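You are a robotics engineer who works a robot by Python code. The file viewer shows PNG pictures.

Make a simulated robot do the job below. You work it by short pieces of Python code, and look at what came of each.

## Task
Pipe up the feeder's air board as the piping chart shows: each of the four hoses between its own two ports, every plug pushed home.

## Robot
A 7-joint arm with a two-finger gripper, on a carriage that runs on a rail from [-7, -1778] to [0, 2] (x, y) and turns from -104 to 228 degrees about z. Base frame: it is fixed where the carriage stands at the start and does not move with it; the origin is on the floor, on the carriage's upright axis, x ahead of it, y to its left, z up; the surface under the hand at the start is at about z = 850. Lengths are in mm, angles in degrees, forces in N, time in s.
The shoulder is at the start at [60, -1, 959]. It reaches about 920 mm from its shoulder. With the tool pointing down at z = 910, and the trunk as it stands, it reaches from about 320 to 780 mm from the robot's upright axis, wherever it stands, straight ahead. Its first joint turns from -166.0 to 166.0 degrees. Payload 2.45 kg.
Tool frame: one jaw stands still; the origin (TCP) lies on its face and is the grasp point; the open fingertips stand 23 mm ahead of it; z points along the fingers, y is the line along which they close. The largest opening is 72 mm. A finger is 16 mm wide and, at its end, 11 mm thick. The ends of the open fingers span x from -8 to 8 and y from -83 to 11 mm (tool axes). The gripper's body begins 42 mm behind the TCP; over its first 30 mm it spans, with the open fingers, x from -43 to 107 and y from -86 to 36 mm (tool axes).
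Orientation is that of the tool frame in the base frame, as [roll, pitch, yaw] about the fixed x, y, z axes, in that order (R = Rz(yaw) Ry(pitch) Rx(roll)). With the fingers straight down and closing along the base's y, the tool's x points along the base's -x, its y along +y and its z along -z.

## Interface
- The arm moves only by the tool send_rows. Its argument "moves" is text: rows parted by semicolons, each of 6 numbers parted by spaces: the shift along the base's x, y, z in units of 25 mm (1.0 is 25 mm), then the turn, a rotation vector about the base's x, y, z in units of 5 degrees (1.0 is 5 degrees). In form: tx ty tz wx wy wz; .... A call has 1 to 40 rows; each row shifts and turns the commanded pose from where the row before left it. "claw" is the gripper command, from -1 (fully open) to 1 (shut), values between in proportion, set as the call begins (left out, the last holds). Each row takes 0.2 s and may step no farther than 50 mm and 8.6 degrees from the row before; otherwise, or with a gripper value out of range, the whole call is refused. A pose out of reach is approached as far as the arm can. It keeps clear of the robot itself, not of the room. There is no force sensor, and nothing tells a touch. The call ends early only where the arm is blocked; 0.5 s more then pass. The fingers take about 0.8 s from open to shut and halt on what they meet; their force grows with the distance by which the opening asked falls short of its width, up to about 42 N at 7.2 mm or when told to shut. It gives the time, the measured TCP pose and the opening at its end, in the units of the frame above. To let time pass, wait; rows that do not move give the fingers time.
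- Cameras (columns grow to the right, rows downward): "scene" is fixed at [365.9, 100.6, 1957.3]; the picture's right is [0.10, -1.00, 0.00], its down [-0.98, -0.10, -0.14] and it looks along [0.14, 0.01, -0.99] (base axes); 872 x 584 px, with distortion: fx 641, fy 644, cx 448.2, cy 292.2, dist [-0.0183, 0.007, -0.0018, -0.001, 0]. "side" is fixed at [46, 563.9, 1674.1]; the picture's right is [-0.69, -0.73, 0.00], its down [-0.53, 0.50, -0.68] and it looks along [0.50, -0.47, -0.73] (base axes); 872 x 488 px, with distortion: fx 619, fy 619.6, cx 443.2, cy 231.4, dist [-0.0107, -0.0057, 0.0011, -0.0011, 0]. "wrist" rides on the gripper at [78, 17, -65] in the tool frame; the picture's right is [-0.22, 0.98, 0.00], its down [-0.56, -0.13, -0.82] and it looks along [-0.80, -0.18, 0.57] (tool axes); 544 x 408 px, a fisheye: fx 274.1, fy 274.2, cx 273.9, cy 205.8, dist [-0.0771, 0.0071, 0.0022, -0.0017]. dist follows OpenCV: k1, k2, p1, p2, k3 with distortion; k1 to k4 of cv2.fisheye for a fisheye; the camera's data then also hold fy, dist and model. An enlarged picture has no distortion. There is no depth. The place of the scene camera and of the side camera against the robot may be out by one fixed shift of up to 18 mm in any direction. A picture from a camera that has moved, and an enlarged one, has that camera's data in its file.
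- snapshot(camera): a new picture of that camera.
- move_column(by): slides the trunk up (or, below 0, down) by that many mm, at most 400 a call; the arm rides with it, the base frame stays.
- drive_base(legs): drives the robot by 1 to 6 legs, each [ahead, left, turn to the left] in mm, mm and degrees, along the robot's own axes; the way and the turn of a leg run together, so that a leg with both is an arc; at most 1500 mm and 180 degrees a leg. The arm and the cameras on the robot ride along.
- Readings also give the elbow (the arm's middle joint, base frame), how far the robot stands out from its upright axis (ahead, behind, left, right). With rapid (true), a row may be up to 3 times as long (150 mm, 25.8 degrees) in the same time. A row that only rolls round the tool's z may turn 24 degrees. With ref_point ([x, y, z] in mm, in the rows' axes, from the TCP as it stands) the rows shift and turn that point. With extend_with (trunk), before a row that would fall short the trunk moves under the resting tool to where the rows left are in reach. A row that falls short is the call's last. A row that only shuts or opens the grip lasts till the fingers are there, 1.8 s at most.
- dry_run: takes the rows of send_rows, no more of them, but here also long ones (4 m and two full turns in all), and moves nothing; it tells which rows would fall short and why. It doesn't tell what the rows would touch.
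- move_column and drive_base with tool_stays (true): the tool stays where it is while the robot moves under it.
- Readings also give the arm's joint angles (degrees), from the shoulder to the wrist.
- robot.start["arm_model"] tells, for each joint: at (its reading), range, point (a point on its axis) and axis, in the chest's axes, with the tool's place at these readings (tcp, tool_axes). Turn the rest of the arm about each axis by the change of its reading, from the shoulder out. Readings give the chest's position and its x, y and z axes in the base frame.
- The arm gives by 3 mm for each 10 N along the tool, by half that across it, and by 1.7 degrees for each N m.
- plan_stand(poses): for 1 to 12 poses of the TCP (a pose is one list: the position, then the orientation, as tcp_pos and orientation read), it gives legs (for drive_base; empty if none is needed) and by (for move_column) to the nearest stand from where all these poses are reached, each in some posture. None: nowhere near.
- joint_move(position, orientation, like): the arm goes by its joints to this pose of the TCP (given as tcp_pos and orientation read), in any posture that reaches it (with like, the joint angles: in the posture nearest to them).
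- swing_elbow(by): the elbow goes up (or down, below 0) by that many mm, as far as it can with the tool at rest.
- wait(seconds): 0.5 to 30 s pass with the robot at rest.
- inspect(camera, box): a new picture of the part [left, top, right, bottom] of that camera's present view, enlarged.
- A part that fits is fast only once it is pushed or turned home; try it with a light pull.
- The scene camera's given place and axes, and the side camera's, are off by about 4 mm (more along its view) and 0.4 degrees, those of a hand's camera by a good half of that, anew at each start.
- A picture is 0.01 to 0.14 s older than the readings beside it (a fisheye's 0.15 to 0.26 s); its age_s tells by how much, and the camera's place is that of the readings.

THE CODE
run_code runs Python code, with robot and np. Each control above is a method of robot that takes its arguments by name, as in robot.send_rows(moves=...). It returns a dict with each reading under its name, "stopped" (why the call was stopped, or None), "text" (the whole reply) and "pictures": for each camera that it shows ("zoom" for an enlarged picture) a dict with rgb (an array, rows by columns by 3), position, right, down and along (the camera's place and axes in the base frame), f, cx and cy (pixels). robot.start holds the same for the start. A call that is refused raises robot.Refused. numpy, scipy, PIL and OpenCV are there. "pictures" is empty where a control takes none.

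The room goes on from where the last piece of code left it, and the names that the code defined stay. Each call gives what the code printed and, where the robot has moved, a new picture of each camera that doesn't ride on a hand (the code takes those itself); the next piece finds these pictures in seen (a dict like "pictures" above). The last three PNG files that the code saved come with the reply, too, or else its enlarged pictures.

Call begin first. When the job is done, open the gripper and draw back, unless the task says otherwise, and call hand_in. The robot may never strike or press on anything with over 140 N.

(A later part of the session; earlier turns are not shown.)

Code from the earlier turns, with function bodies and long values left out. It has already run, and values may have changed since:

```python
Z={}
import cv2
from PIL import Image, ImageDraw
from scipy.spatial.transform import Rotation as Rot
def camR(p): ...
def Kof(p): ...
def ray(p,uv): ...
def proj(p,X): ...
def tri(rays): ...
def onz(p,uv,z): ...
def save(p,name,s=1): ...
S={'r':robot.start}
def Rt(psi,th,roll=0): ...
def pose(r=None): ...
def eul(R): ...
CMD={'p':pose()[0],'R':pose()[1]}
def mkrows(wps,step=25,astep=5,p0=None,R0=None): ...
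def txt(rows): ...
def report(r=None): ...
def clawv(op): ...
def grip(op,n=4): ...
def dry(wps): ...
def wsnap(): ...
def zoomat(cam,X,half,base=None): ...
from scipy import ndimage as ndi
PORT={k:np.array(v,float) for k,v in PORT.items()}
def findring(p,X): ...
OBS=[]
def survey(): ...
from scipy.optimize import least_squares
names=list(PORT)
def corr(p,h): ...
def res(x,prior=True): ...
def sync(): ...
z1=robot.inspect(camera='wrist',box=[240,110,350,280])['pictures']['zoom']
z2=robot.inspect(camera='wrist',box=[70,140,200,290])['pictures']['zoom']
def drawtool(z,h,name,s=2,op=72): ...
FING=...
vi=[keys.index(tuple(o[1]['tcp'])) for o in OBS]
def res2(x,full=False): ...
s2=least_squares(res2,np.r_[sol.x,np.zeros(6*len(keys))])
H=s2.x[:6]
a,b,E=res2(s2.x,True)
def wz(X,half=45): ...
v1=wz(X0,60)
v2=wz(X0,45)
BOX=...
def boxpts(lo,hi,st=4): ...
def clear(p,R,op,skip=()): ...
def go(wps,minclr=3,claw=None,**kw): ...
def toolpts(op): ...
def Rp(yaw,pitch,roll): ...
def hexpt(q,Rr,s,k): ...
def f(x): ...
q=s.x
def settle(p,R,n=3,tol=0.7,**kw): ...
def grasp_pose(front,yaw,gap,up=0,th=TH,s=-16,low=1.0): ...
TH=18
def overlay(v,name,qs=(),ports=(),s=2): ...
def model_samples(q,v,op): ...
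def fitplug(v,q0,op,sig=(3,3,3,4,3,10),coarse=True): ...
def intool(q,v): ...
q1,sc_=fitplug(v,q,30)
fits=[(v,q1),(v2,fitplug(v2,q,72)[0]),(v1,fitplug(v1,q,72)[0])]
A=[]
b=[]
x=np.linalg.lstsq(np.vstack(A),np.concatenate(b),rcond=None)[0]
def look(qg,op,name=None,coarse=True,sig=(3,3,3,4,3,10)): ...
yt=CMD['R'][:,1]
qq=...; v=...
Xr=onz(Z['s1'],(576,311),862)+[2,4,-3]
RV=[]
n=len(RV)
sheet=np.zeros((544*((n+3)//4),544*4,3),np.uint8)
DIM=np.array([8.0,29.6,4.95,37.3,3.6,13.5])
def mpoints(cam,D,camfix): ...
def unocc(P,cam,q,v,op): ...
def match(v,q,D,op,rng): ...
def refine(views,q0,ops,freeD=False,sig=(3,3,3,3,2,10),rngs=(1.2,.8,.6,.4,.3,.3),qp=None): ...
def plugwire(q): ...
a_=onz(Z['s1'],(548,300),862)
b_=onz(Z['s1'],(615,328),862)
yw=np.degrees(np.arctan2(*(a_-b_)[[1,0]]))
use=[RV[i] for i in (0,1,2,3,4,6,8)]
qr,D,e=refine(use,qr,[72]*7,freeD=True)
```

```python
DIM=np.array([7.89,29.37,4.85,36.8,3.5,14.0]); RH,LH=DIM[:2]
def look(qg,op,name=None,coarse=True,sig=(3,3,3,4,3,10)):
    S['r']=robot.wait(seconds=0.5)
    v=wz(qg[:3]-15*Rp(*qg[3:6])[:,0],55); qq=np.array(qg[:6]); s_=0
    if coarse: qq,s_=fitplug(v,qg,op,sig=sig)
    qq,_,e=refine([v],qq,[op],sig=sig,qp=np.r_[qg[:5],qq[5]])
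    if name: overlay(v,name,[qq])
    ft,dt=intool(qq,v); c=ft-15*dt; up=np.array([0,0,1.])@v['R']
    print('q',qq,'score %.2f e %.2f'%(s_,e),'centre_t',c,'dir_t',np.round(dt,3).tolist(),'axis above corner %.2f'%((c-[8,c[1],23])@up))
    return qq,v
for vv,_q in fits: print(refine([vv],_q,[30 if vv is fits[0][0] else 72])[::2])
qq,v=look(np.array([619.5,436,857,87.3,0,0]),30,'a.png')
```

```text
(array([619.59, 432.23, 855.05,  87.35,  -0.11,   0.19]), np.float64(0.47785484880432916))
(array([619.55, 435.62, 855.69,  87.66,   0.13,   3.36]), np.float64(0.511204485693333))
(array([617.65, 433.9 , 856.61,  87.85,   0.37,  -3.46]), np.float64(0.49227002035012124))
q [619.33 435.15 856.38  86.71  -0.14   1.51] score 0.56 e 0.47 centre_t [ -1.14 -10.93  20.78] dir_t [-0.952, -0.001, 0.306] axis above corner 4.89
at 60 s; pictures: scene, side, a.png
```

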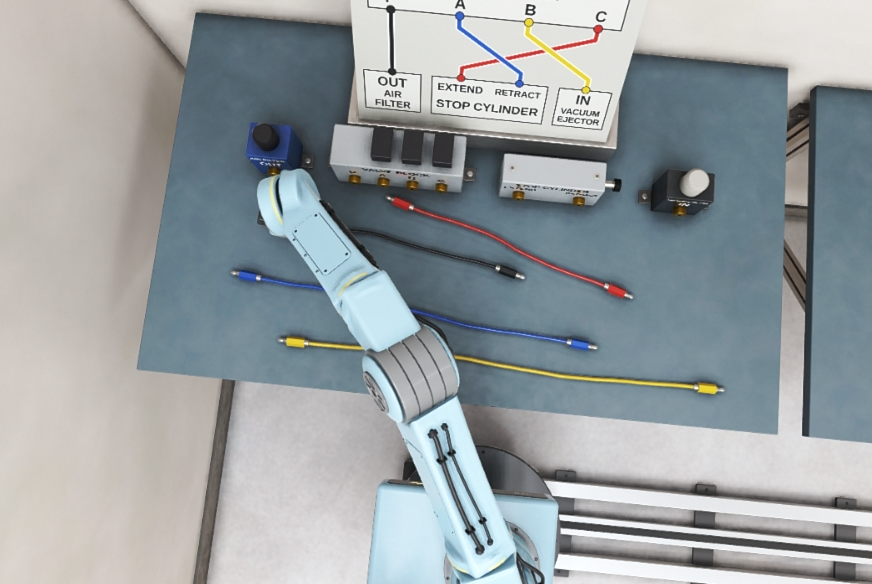

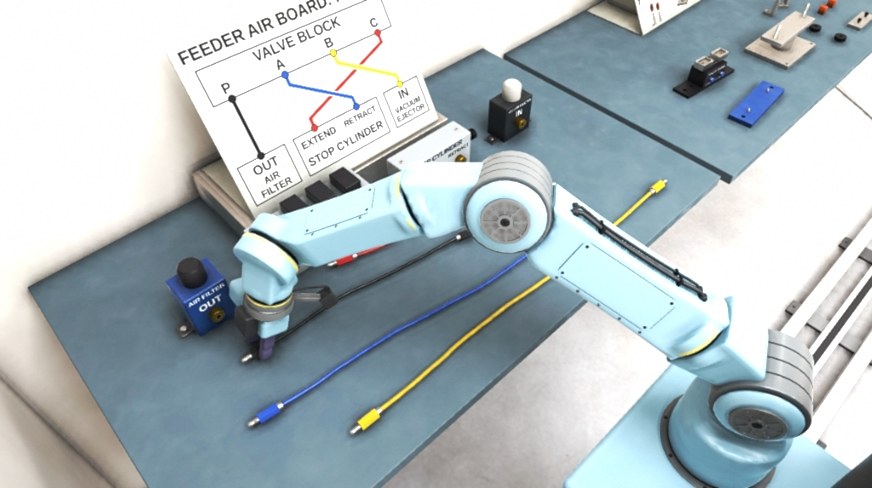

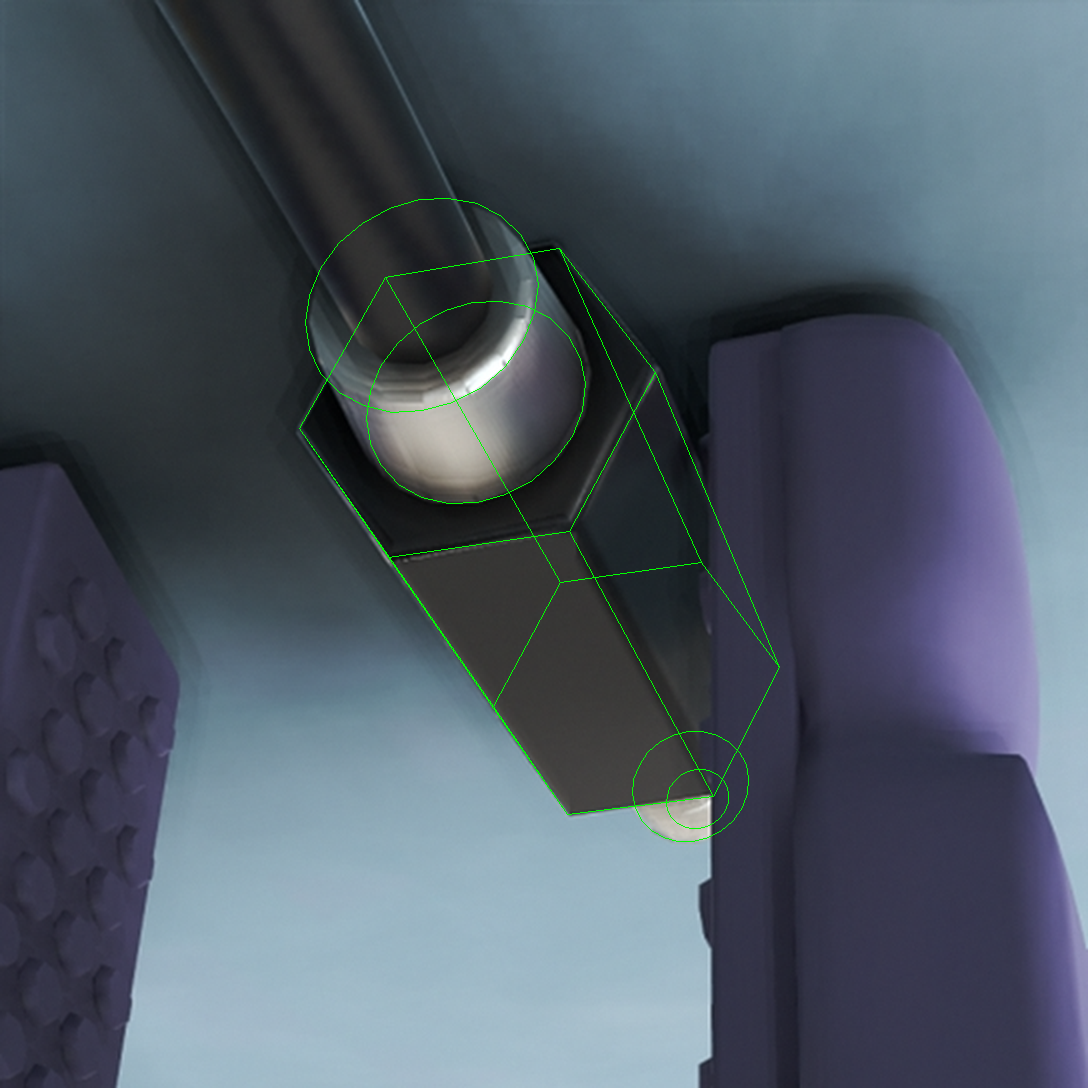

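```python
go([(CMD['p']-2.2*CMD['R'][:,1],CMD['R'])],minclr=-2)
grip(19,2); grip(0,5)
qq,v=look(qq,S['r']['opening'],'a.png',sig=(3,3,3,4,3,20))
def carry(q,v):
    p,R=pose(); Rq=R@v['R'].T@Rp(*q[3:6]); e=Rot.from_matrix(Rq).as_euler('ZYX',degrees=True)
    return np.r_[R@v['R'].T@(q[:3]-v['tcp'])+p,e[0],-e[1],e[2]]
go([(CMD['p']+[0,0,30],CMD['R'])],step=8,minclr=-2)
qq,v=look(carry(qq,v),S['r']['opening'],'b.png',sig=(3,3,3,4,3,20))
```

```text
t 60.8 tcp [609.7 413.7 876.3] err [-2.19  1.54  0.28] rerr [-0.15  0.27 -0.06] open 30.2 j [-23.4, 55.3, 20.8, 64.0, -19.7, 60.4, -67.1] stop None
t 61.6 tcp [611.6 413.5 876.3] err [-0.29  1.34  0.28] rerr [-0.15  0.27 -0.06] open 19.0 j [-23.4, 55.4, 20.7, 63.7, -19.8, 60.6, -67.2] stop None
t 63.2 tcp [611.4 412.4 876.7] err [-0.49  0.24  0.68] rerr [-0.15  0.27 -0.06] open 14.2 j [-23.4, 55.3, 20.8, 63.9, -19.7, 60.4, -67.2] stop None
q [620.78 434.51 857.15  86.32   0.28   2.11] score 0.62 e 0.35 centre_t [-1.27 -8.08 20.98] dir_t [-0.954, -0.009, 0.299] axis above corner 4.75
t 65.0 tcp [612.3 411.6 904.4] err [ 0.41 -0.56 -1.62] rerr [-0.15  0.17 -0.09] open 14.2 j [-23.5, 53.5, 20.8, 62.2, -20.5, 64.5, -68.3] stop None
q [622.73 433.45 885.07  86.01  -0.02   0.38] score 0.61 e 0.33 centre_t [-0.96 -9.18 20.34] dir_t [-0.952, -0.015, 0.304] axis above corner 5.25
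at 65 s; pictures: scene, side, a.png, b.png
```

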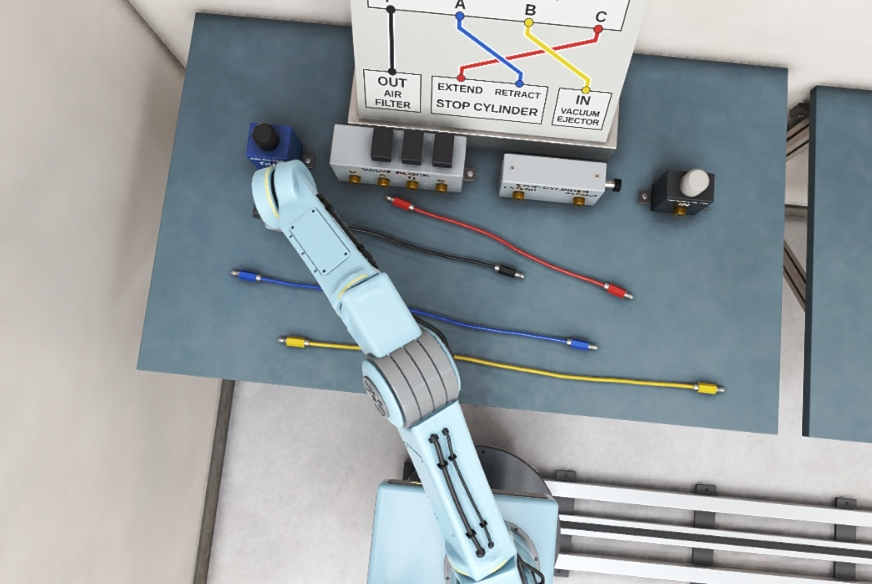

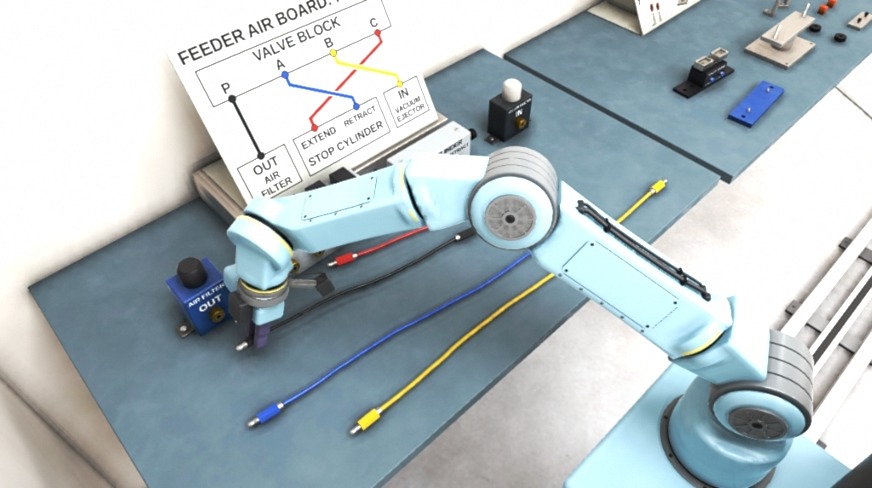

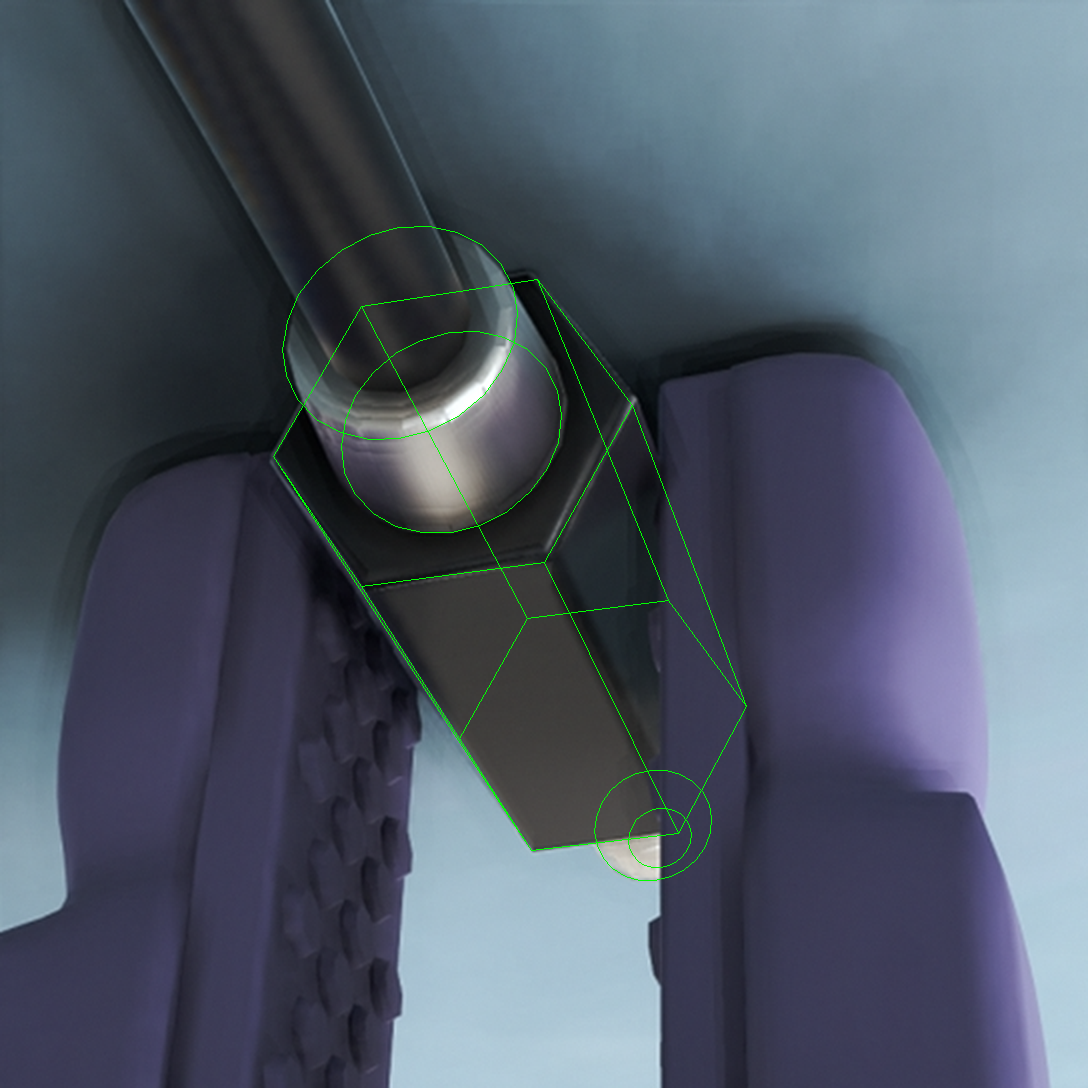

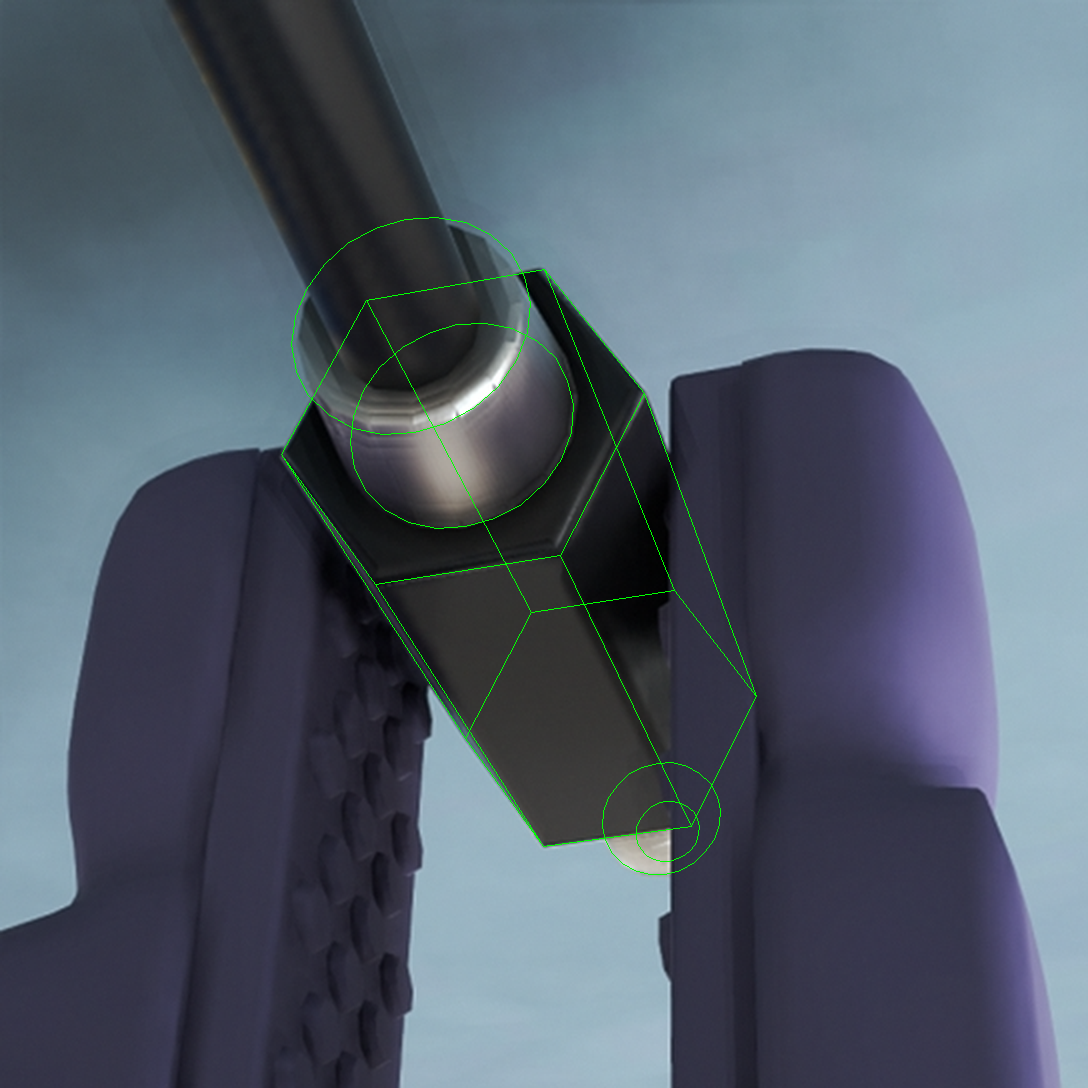

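```python
def camtool(z): return (z['position']-z['tcp'])@z['R'], camR(z)@z['R']
seenk=set(); T_=[]
for k,z,uv,e in OBS:
    if tuple(z['tcp']) in seenk: continue
    seenk.add(tuple(z['tcp'])); T_.append(camtool(z)); print(T_[-1][0],np.round(T_[-1][1][2],4).tolist())
print('z1',camtool(z1)[0],camtool(z2)[0])
print(S['r']['tcp_pos']); 
for i in range(3):
    r=robot.wait(seconds=0.5); S['r']=r; w=wsnap(); z=zoomat('wrist',qq[:3],50,w); print(r['tcp_pos'],r['orientation'],w['position'],z['position'],camtool(z)[0])
```

```text
[ 77.1   16.05 -65.78] [-0.8001, -0.1793, 0.5725]
[ 78.63  17.62 -65.46] [-0.7982, -0.1793, 0.5751]
[ 77.59  16.84 -65.29] [-0.7992, -0.177, 0.5743]
[ 77.63  18.11 -65.13] [-0.7981, -0.1798, 0.5752]
[ 77.88  17.48 -63.85] [-0.7987, -0.1788, 0.5746]
[ 76.24  18.43 -65.12] [-0.7996, -0.1779, 0.5735]
[ 78.7   16.64 -64.63] [-0.8009, -0.1767, 0.5722]
[ 77.08  17.48 -65.62] [-0.8004, -0.1801, 0.5717]
[ 75.66  17.28 -66.62] [-0.7987, -0.1771, 0.5751]
[ 78.55  17.65 -65.32] [-0.7996, -0.1791, 0.5732]
[ 77.42  17.64 -63.7 ] [-0.8018, -0.1761, 0.571]
[ 78.07  16.79 -65.76] [-0.8, -0.1788, 0.5727]
[ 76.35  19.26 -64.39] [-0.8012, -0.1772, 0.5716]
[ 77.19  17.   -64.35] [-0.8009, -0.1777, 0.5719]
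[ 75.67  16.91 -63.34] [-0.8002, -0.1799, 0.5722]
[ 76.55  17.79 -65.52] [-0.7988, -0.1798, 0.5741]
[ 77.37  18.68 -65.1 ] [-0.7989, -0.1795, 0.574]
[ 77.99  16.02 -64.09] [-0.7991, -0.1782, 0.5741]
z1 [ 76.4   17.82 -64.21] [ 76.4   17.82 -64.21]
[612.2, 411.9, 904.2]
[612.2, 411.9, 904.2] [179.8, 17.7, -93.2] [590.5 319.8 942. ] [590.5 319.8 942. ] [ 77.26  16.75 -64.28]
[612.2, 411.9, 904.2] [179.8, 17.7, -93.2] [590.5 319.8 942. ] [590.5 319.8 942. ] [ 77.26  16.75 -64.28]
[612.2, 411.9, 904.2] [179.8, 17.7, -93.2] [590.5 319.8 942. ] [590.5 319.8 942. ] [ 77.26  16.75 -64.28]
at 67 s; pictures: scene, side, 209_zoom.png, 212_zoom.png, 215_zoom.png
```

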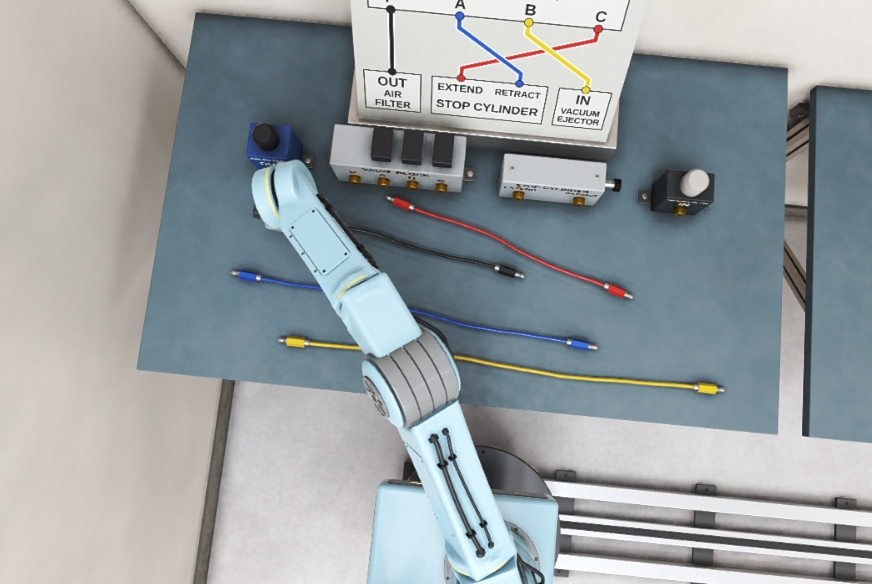

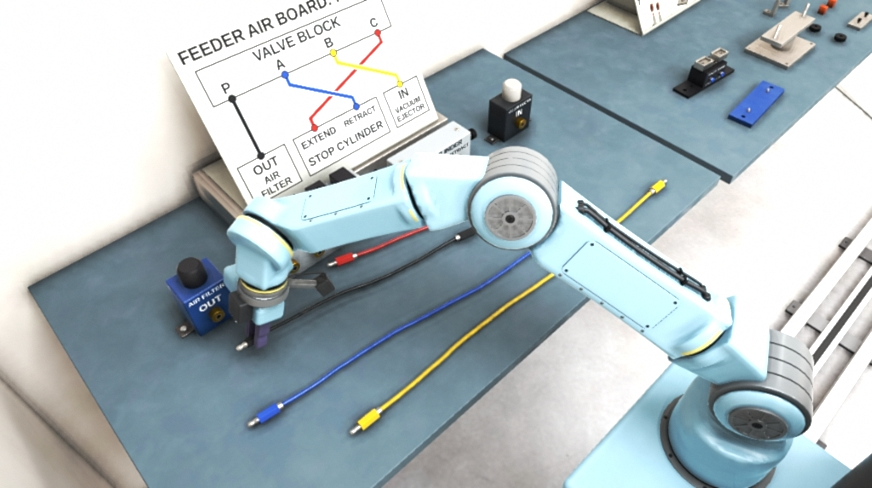

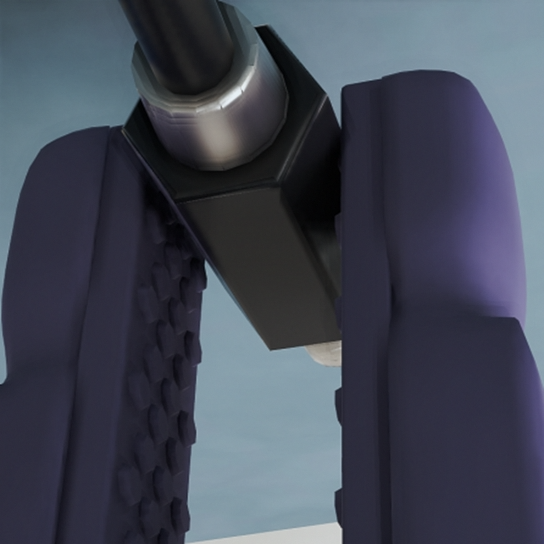

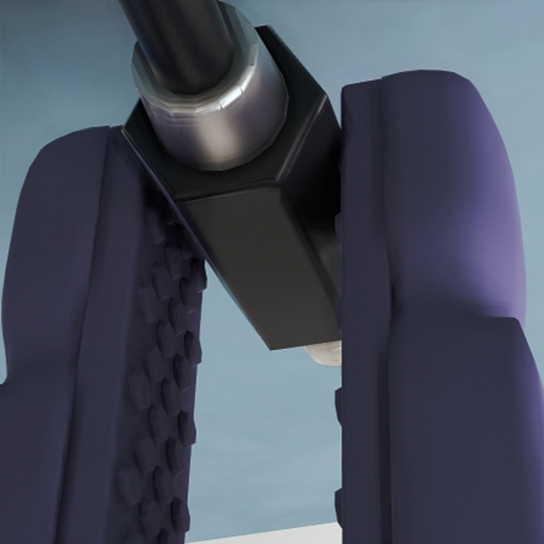

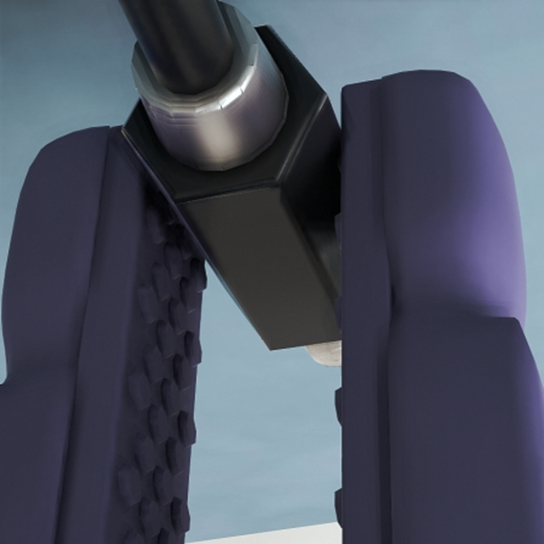

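```python
CP0=np.mean([t[0] for t in T_],0); CP0=np.clip(CP0,[77.5,16.5,-65.5],[78.5,17.5,-64.5]); CR0=Rot.from_matrix(np.array([t[1].T for t in T_])).mean().as_matrix(); print(CP0)
def fuse(z,h):
    q=dict(z); Rc=Rot.from_matrix(camR(z).T).as_matrix()
    R=Rot.from_matrix(np.array([z['R'],Rc@CR0.T])).mean().as_matrix()
    p=(z['tcp']+z['position']-R@CP0)/2
    q['tcp'],q['R']=p,R; q['position']=p+R@CP0; q['right'],q['down'],q['along']=(R@CR0).T
    return corr(q,h)
OB2=[(k,fuse(z,np.zeros(6)),uv,e) for k,z,uv,e in OBS]; FING2=[(fuse(z,np.zeros(6)),P_,uv) for z,P_,uv in FING]
OBS0,FING0=OBS,FING; OBS,FING=OB2,FING2
s3=least_squares(res2,s2.x)
H=s3.x[:6]; print(H); print(s3.x[6:30].reshape(-1,3)); a,b,E=res2(s3.x,True); print(a.std(),b,E.std(0))
for k,X in zip(names,s3.x[6:30].reshape(-1,3)): PORT[k]=X
def wz(X,half=45):
    w=fuse(wsnap(),H); z=zoomat('wrist',X,half,w); return fuse(z,H)
qq,v=look(qq,S['r']['opening'],'b.png',sig=(3,3,3,4,3,20))
```

```text
[ 77.5   17.43 -64.95]
[-1.93  1.   -3.35 -0.15  0.15  0.1 ]
[[ 692.72  438.2   886.47]
 [ 692.47  298.44  886.12]
 [ 692.31  248.55  886.01]
 [ 692.15  198.64  885.9 ]
 [ 692.11  148.65  885.68]
 [ 691.27   15.55  885.71]
 [ 690.64  -88.54  885.7 ]
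 [ 689.72 -261.36  885.69]]
0.028950248017989233 [-0.2  -0.18 -0.01 -0.22  0.53  0.51] [0.37 0.36 0.3  0.03 0.02 0.05]
q [621.57 433.59 885.25  86.14  -0.08   0.16] score 0.66 e 0.32 centre_t [-0.89 -7.67 19.92] dir_t [-0.952, -0.012, 0.307] axis above corner 5.64
at 68 s; pictures: scene, side, b.png
```

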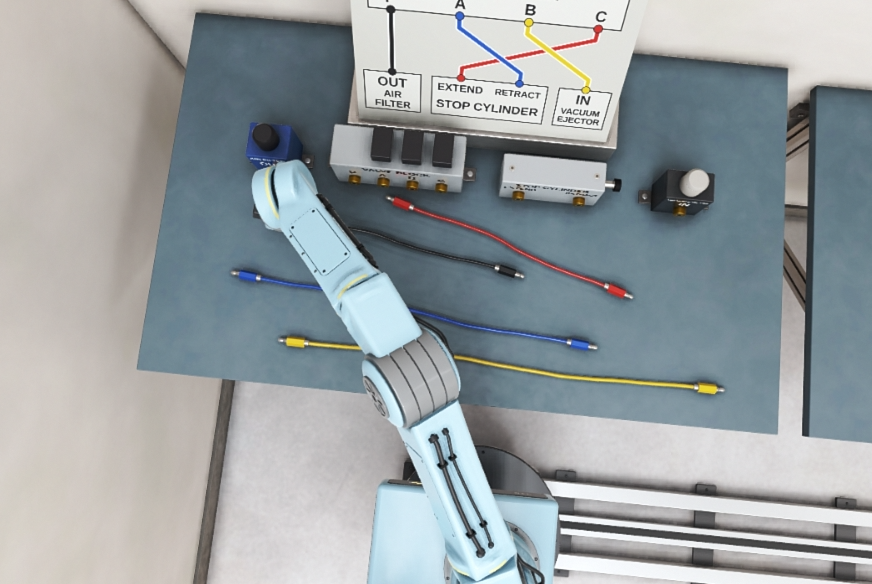

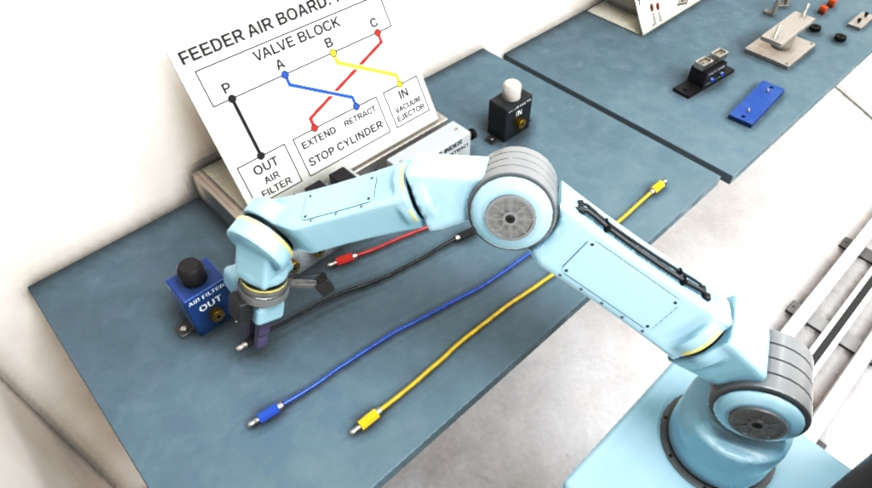

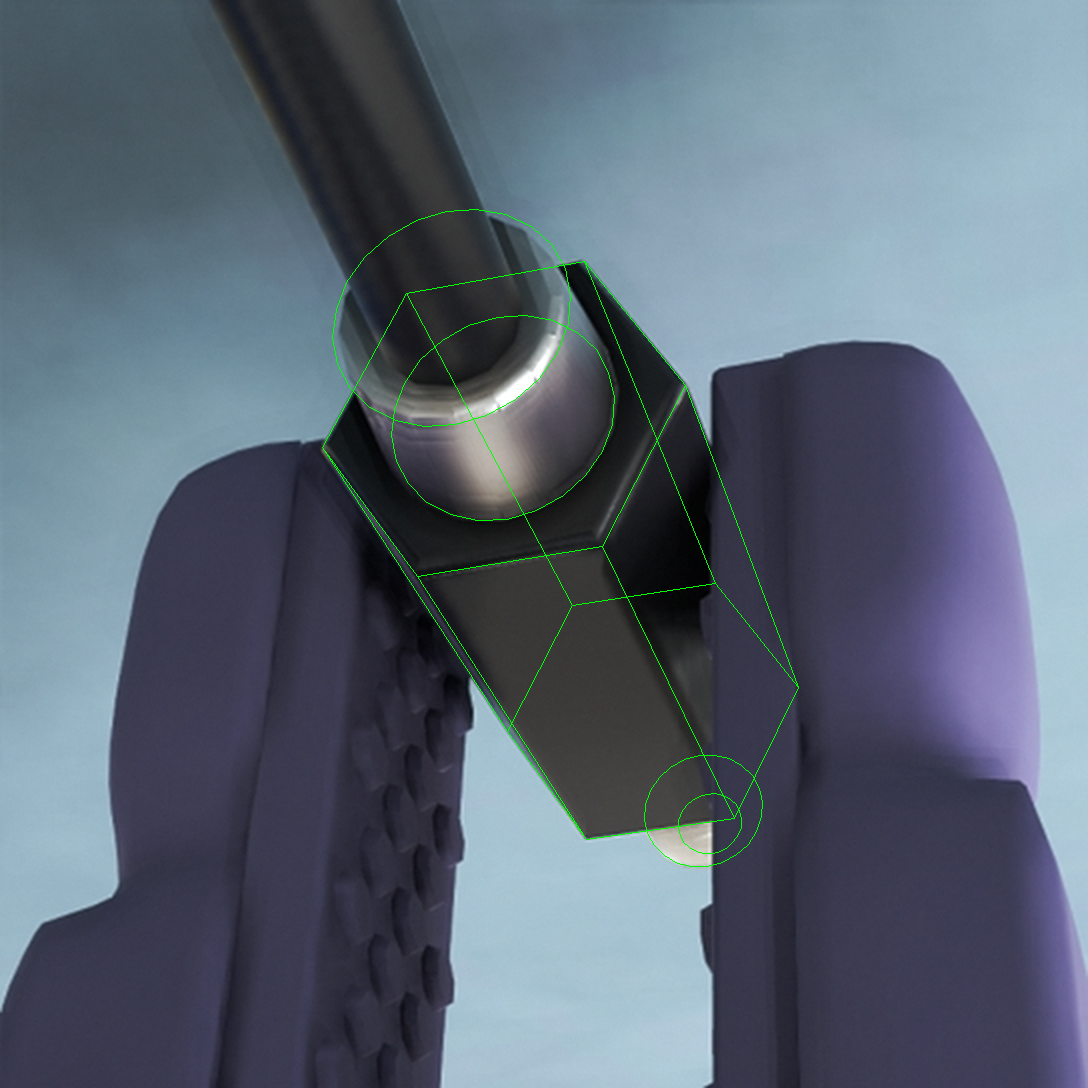

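```python
AX=np.array([np.cos(np.radians(-.22)),np.sin(np.radians(-.22)),0])
def sethand(q,v):
    global HF,HD,HR
    HF,HD=intool(q,v); HR=v['R'].T@Rp(*q[3:6])
def handq(p=None,R=None):
    if p is None: p,R=pose()
    e=Rot.from_matrix(R@HR).as_euler('ZYX',degrees=True); return np.r_[R@HF+p,e[0],-e[1],e[2]]
def Rins():
    d=HD.copy(); d[1]*=0.5; d/=np.linalg.norm(d)
    R0=Rt(-.22,TH); a=R0@d; rv=np.cross(a,AX); return Rot.from_rotvec(rv).as_matrix()@R0
def ppose(port,gap,dy=0,dz=0):
    R=Rins(); tip=HF+14*HD
    return PORT[port]+(14-gap)*AX+[0,dy,dz]-R@tip,R   # gap: hex front to port face
sethand(qq,v)
p,R=ppose('OUT',28); print(p,eul(R))
go([((595,425,915),Rt(60,TH)),((600,440,912),Rt(20,TH)),(p-[25,0,0],R),(p,R)],step=10,astep=3); settle(p,R)
qq,v=look(handq(),S['r']['opening'],sig=(2,2,2,2,3,20)); overlay(v,'a.png',[qq],[PORT['OUT']])
sd=zoomat('side',PORT['OUT']-[20,0,0],70); save(sd,'b.png')
```

```text
[642.75 446.21 905.16] [np.float64(179.99952462743272), np.float64(17.85508965073377), np.float64(-179.86233994900633)]
t 74.5 tcp [640.4 444.1 905.2] err [-2.35 -2.11  0.04] rerr [ 0.09 -0.14 -0.01] open 14.2 j [-46.2, 59.6, -16.2, 47.9, -16.1, 69.7, 19.0] stop None
settled [640.6 446.3 905.7] err [-2.15  0.09  0.54] [0.19 0.36 0.02] open 14.2
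q [663.42 438.41 886.49   0.21  -0.14  -0.02] score 0.63 e 0.38 centre_t [-1.1  -7.74 20.17] dir_t [-0.953, 0.001, 0.303] axis above corner 5.44
at 77 s; pictures: scene, side, a.png, b.png
```

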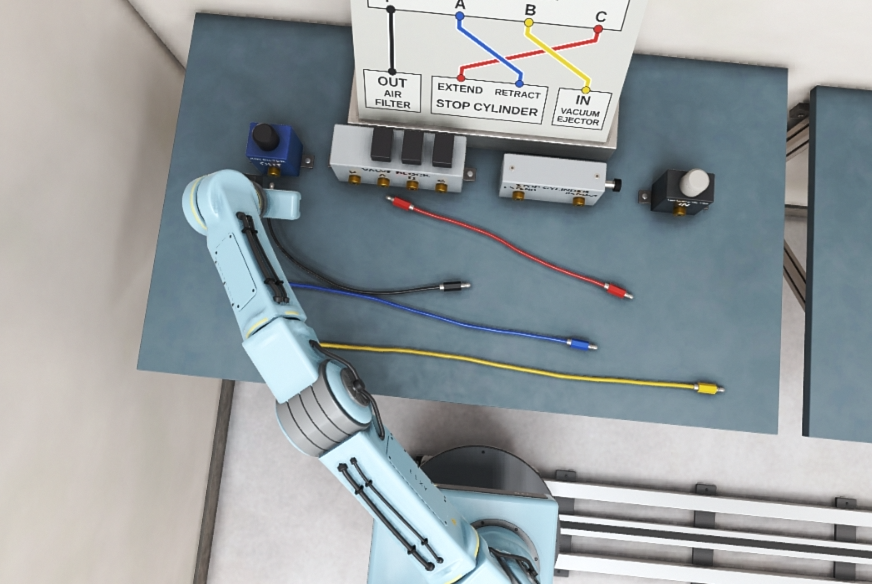

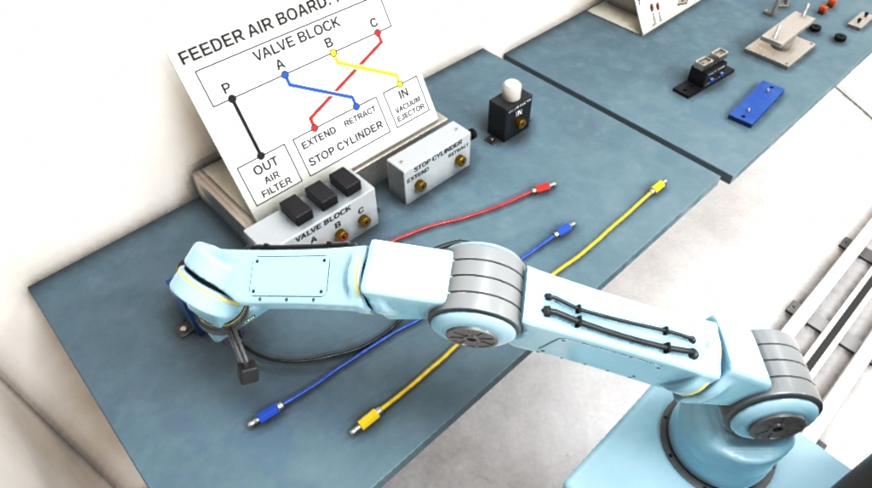

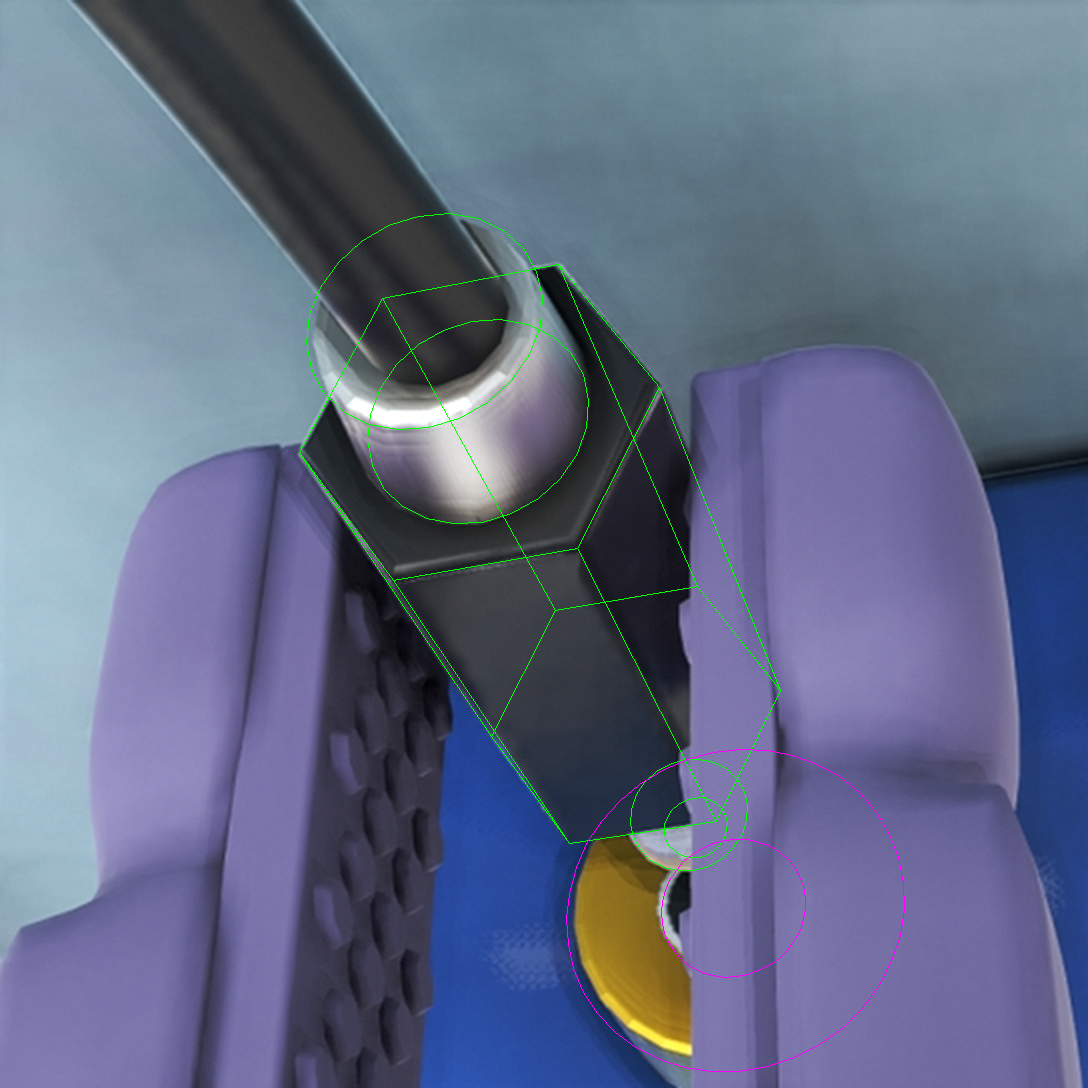

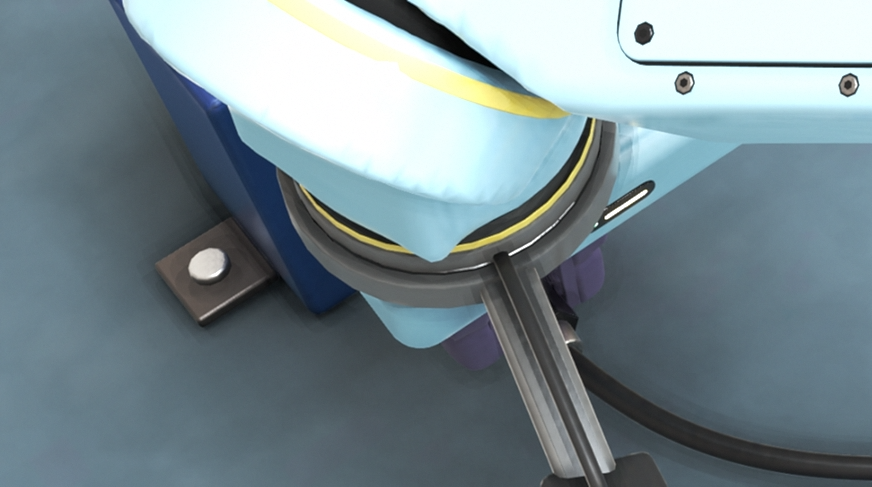

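```python
def portedges(v,X,op=None):
    rgb=ndi.gaussian_filter(v['rgb'].astype(np.float32),(.6,.6,0)); gold=(np.minimum(rgb[...,0],rgb[...,1]*1.5)-rgb[...,2]*1.4)
    ang=np.radians(np.arange(0,360,4)); rs=np.arange(2,14,.04); pts=[]
    cam=v['position']-X
    for a in ang:
        e=np.array([0,np.cos(a),np.sin(a)]); P=X+rs[:,None]*e; U=proj(v,P)
        g=ndi.map_coordinates(gold,[U[:,1],U[:,0]],order=1,mode='nearest'); c=np.stack([ndi.map_coordinates(rgb[...,k],[U[:,1],U[:,0]],order=1,mode='nearest') for k in range(3)],-1)
        m=np.median(g[(rs>6.5)&(rs<8.5)])
        if m<12: continue
        ins=g>m*.5; i=np.searchsorted(rs,7.5)
        if not ins[i]: continue
        lo=i
        while lo>0 and ins[lo]: lo-=1
        hi=i
        while hi<len(rs)-1 and ins[hi]: hi+=1
        pts.append((0,P[lo],c[max(lo-8,0)]))
        if e@cam<-5 and hi<len(rs)-1: pts.append((1,P[hi],c[hi]))
        elif e@cam>5:
            L=c[:,0]+c[:,1]; j=np.where((rs>8.8)&(rs<11.8))[0]; k=j[L[j].argmax()]
            if L[k]>1.35*np.median(L[(rs>7)&(rs<8.5)]) and ins[k]: pts.append((2,P[k],c[k]))
    return pts
rad={0:[],1:[],2:[]}
for k,z,uv,e in OBS:
    c=corr(z,H); o,d=ray(c,uv); X=o+d*(PORT[k][0]-o[0])/d[0]
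    if d[0]<.75: continue
    for t,P,_ in portedges(c,X): rad[t].append(np.linalg.norm(P-X))
RAD=[np.median(rad[t]) for t in range(3)]; print(RAD,[np.subtract(*np.percentile(rad[t],[75,25])) for t in range(3)])
def fitport(v,X0):
    X=X0.copy()
    for it in range(2):
        pts=portedges(v,X)
        if len(pts)<8: return None,0,None
        P=np.array([p[1] for p in pts]); r=np.array([RAD[p[0]] for p in pts]); best=None
        for dy in np.arange(-2.5,2.6,.1):
            for dz in np.arange(-2.5,2.6,.1):
                e=np.linalg.norm(P-X-[0,dy,dz],axis=1)-r; s=np.exp(-(e/.2)**2).sum()
                if best is None or s>best[0]: best=(s,dy,dz)
        s=least_squares(lambda u:np.linalg.norm(P-X-[0,u[0],u[1]],axis=1)-r,best[1:],loss='cauchy',f_scale=.1); X=X+[0,*s.x]
    inl=abs(s.fun)<.25
    return X,[int(sum(1 for p,i in zip(pts,inl) if i and p[0]==t)) for t in range(3)],P[inl]
def overlay(v,name,qs=(),ports=(),s=2):
    im=Image.fromarray(v['rgb']).resize((v['rgb'].shape[1]*s,v['rgb'].shape[0]*s),Image.LANCZOS); d=ImageDraw.Draw(im)
    for q_ in qs:
        for a,b in plugwire(q_): d.line([tuple(u) for u in (proj(v,[a,b])+.5)*s],fill='lime')
    for X in ports:
        for r_ in RAD[:2]:
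            a=np.linspace(0,2*np.pi,40); d.line([tuple(u) for u in (proj(v,X+r_*np.c_[0*a,np.cos(a),np.sin(a)])+.5)*s],fill='magenta')
    im.save(name)
Xp,n_,_=fitport(v,PORT['OUT']); print(Xp,n_,Xp-PORT['OUT']); overlay(v,'a.png',[qq],[Xp])
tip=qq[:3]+14*Rp(*qq[3:6])[:,0]; print('tip-port',tip-Xp)
sc=zoomat('scene',PORT['OUT']-[12,0,0],60); save(sc,'b.png')
```

```text
[np.float64(4.920000000000007), np.float64(10.080000000000013), np.float64(10.440000000000046)] [np.float64(0.11999999999999833), np.float64(0.23999999999999844), np.float64(0.2800000000000473)]
[692.72 438.07 885.81] [20, 13, 5] [ 0.   -0.13 -0.66]
tip-port [-15.3    0.38   0.65]
at 77 s; pictures: a.png, b.png
```

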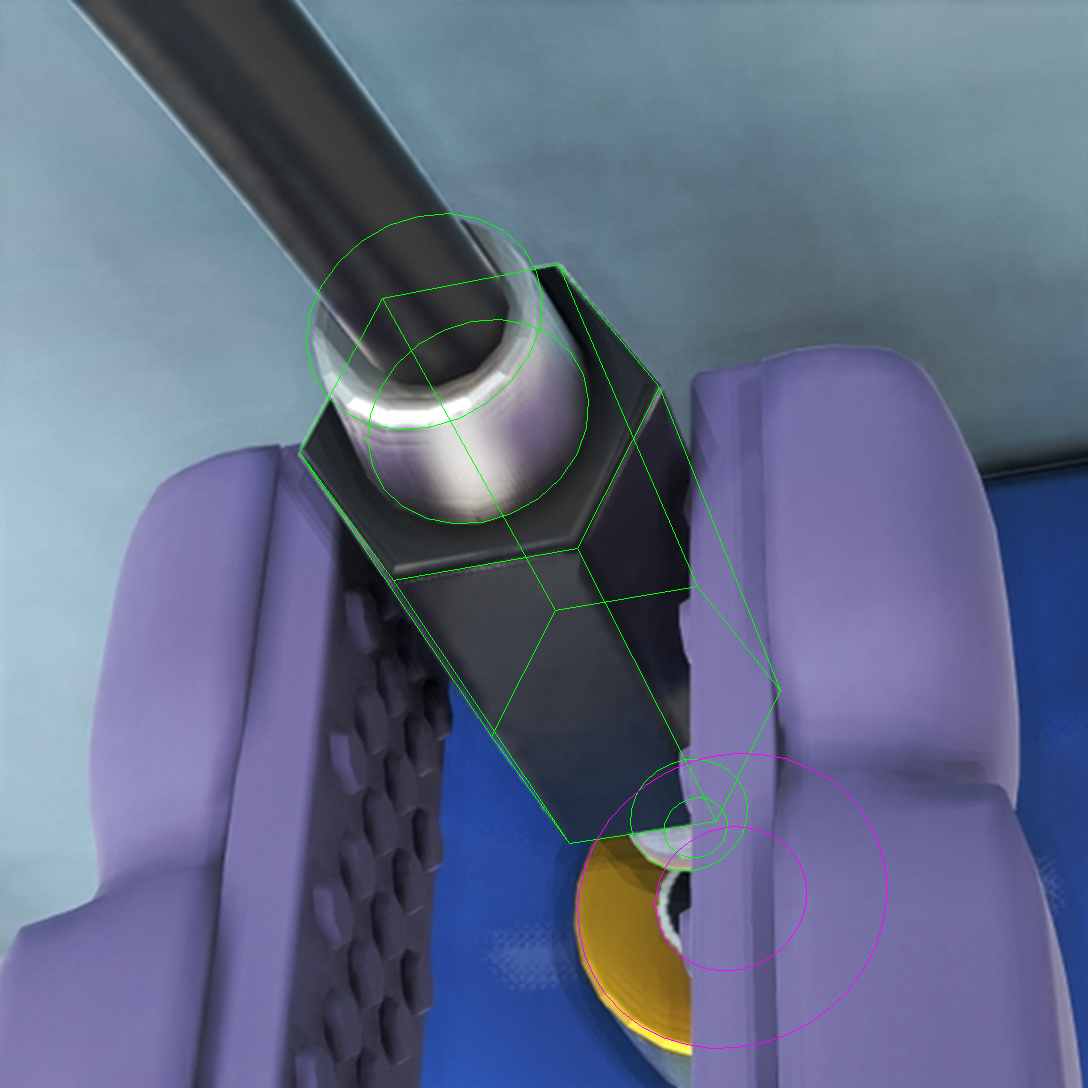

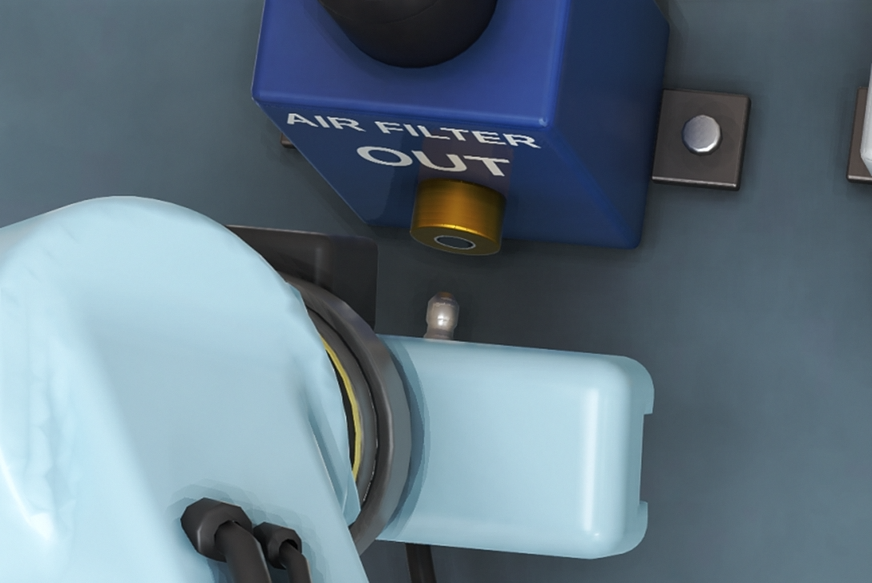

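```python
def meas(port,name=None):
    global qq,v
    S['r']=robot.wait(seconds=0.5); op=S['r']['opening']
    qg=handq(); v=wz(qg[:3]-10*Rp(*qg[3:6])[:,0],55); qg=handq(v['tcp'],v['R'])
    qq,_,e=refine([v],qg,[op],sig=(1,1,1,1.5,2,8)); ft,dt=intool(qq,v)
    Xp,n_,_=fitport(v,PORT[port])
    ok=Xp is not None and sum(n_)>=12
    X=Xp if ok else PORT[port]
    tip=qq[:3]+14*Rp(*qq[3:6])[:,0]; off=tip-X
    if name: overlay(v,name,[qq],[X])
    print('gap %.1f'%(PORT[port][0]-qq[0]),'tipoff yz',off[1:],'byreading',(tip-PORT[port])[1:],n_,'ang',qq[3:],'slip',ft-HF,'e %.2f'%e,'lag',CMD['p']-v['tcp'],'rl',np.degrees(Rot.from_matrix(v['R']@CMD['R'].T).as_rotvec()),'op',op)
    return PORT[port][0]-qq[0],off
def adv(dx,dy=0,dz=0,step=3): go([(CMD['p']+dx*AX+[0,dy,dz],CMD['R'])],step=step,quiet=True,minclr=-2,tol=14)
sethand(qq,v)
adv(9,-.4,-.6); g,off=meas('OUT')
adv(2,-off[1]*.8,-off[2]*.8); g,off=meas('OUT','a.png')
```

```text
gap 19.4 tipoff yz [0.17 0.17] byreading [ 0.14 -0.95] [20, 7, 8] ang [ 0.19 -0.13  0.1 ] slip [-0.15 -0.07  0.21] e 0.37 lag [1.79 0.04 1.26] rl [ 0.34  0.05 -0.02] op 14.2
gap 17.6 tipoff yz [0.49 0.19] byreading [1.34 0.09] [20, 6, 10] ang [ 0.32 -0.12  0.48] slip [-0.18 -0.04  0.22] e 0.37 lag [ 2.05 -1.21  0.07] rl [0.35 0.1  0.05] op 14.2
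at 79 s; pictures: scene, side, a.png
```

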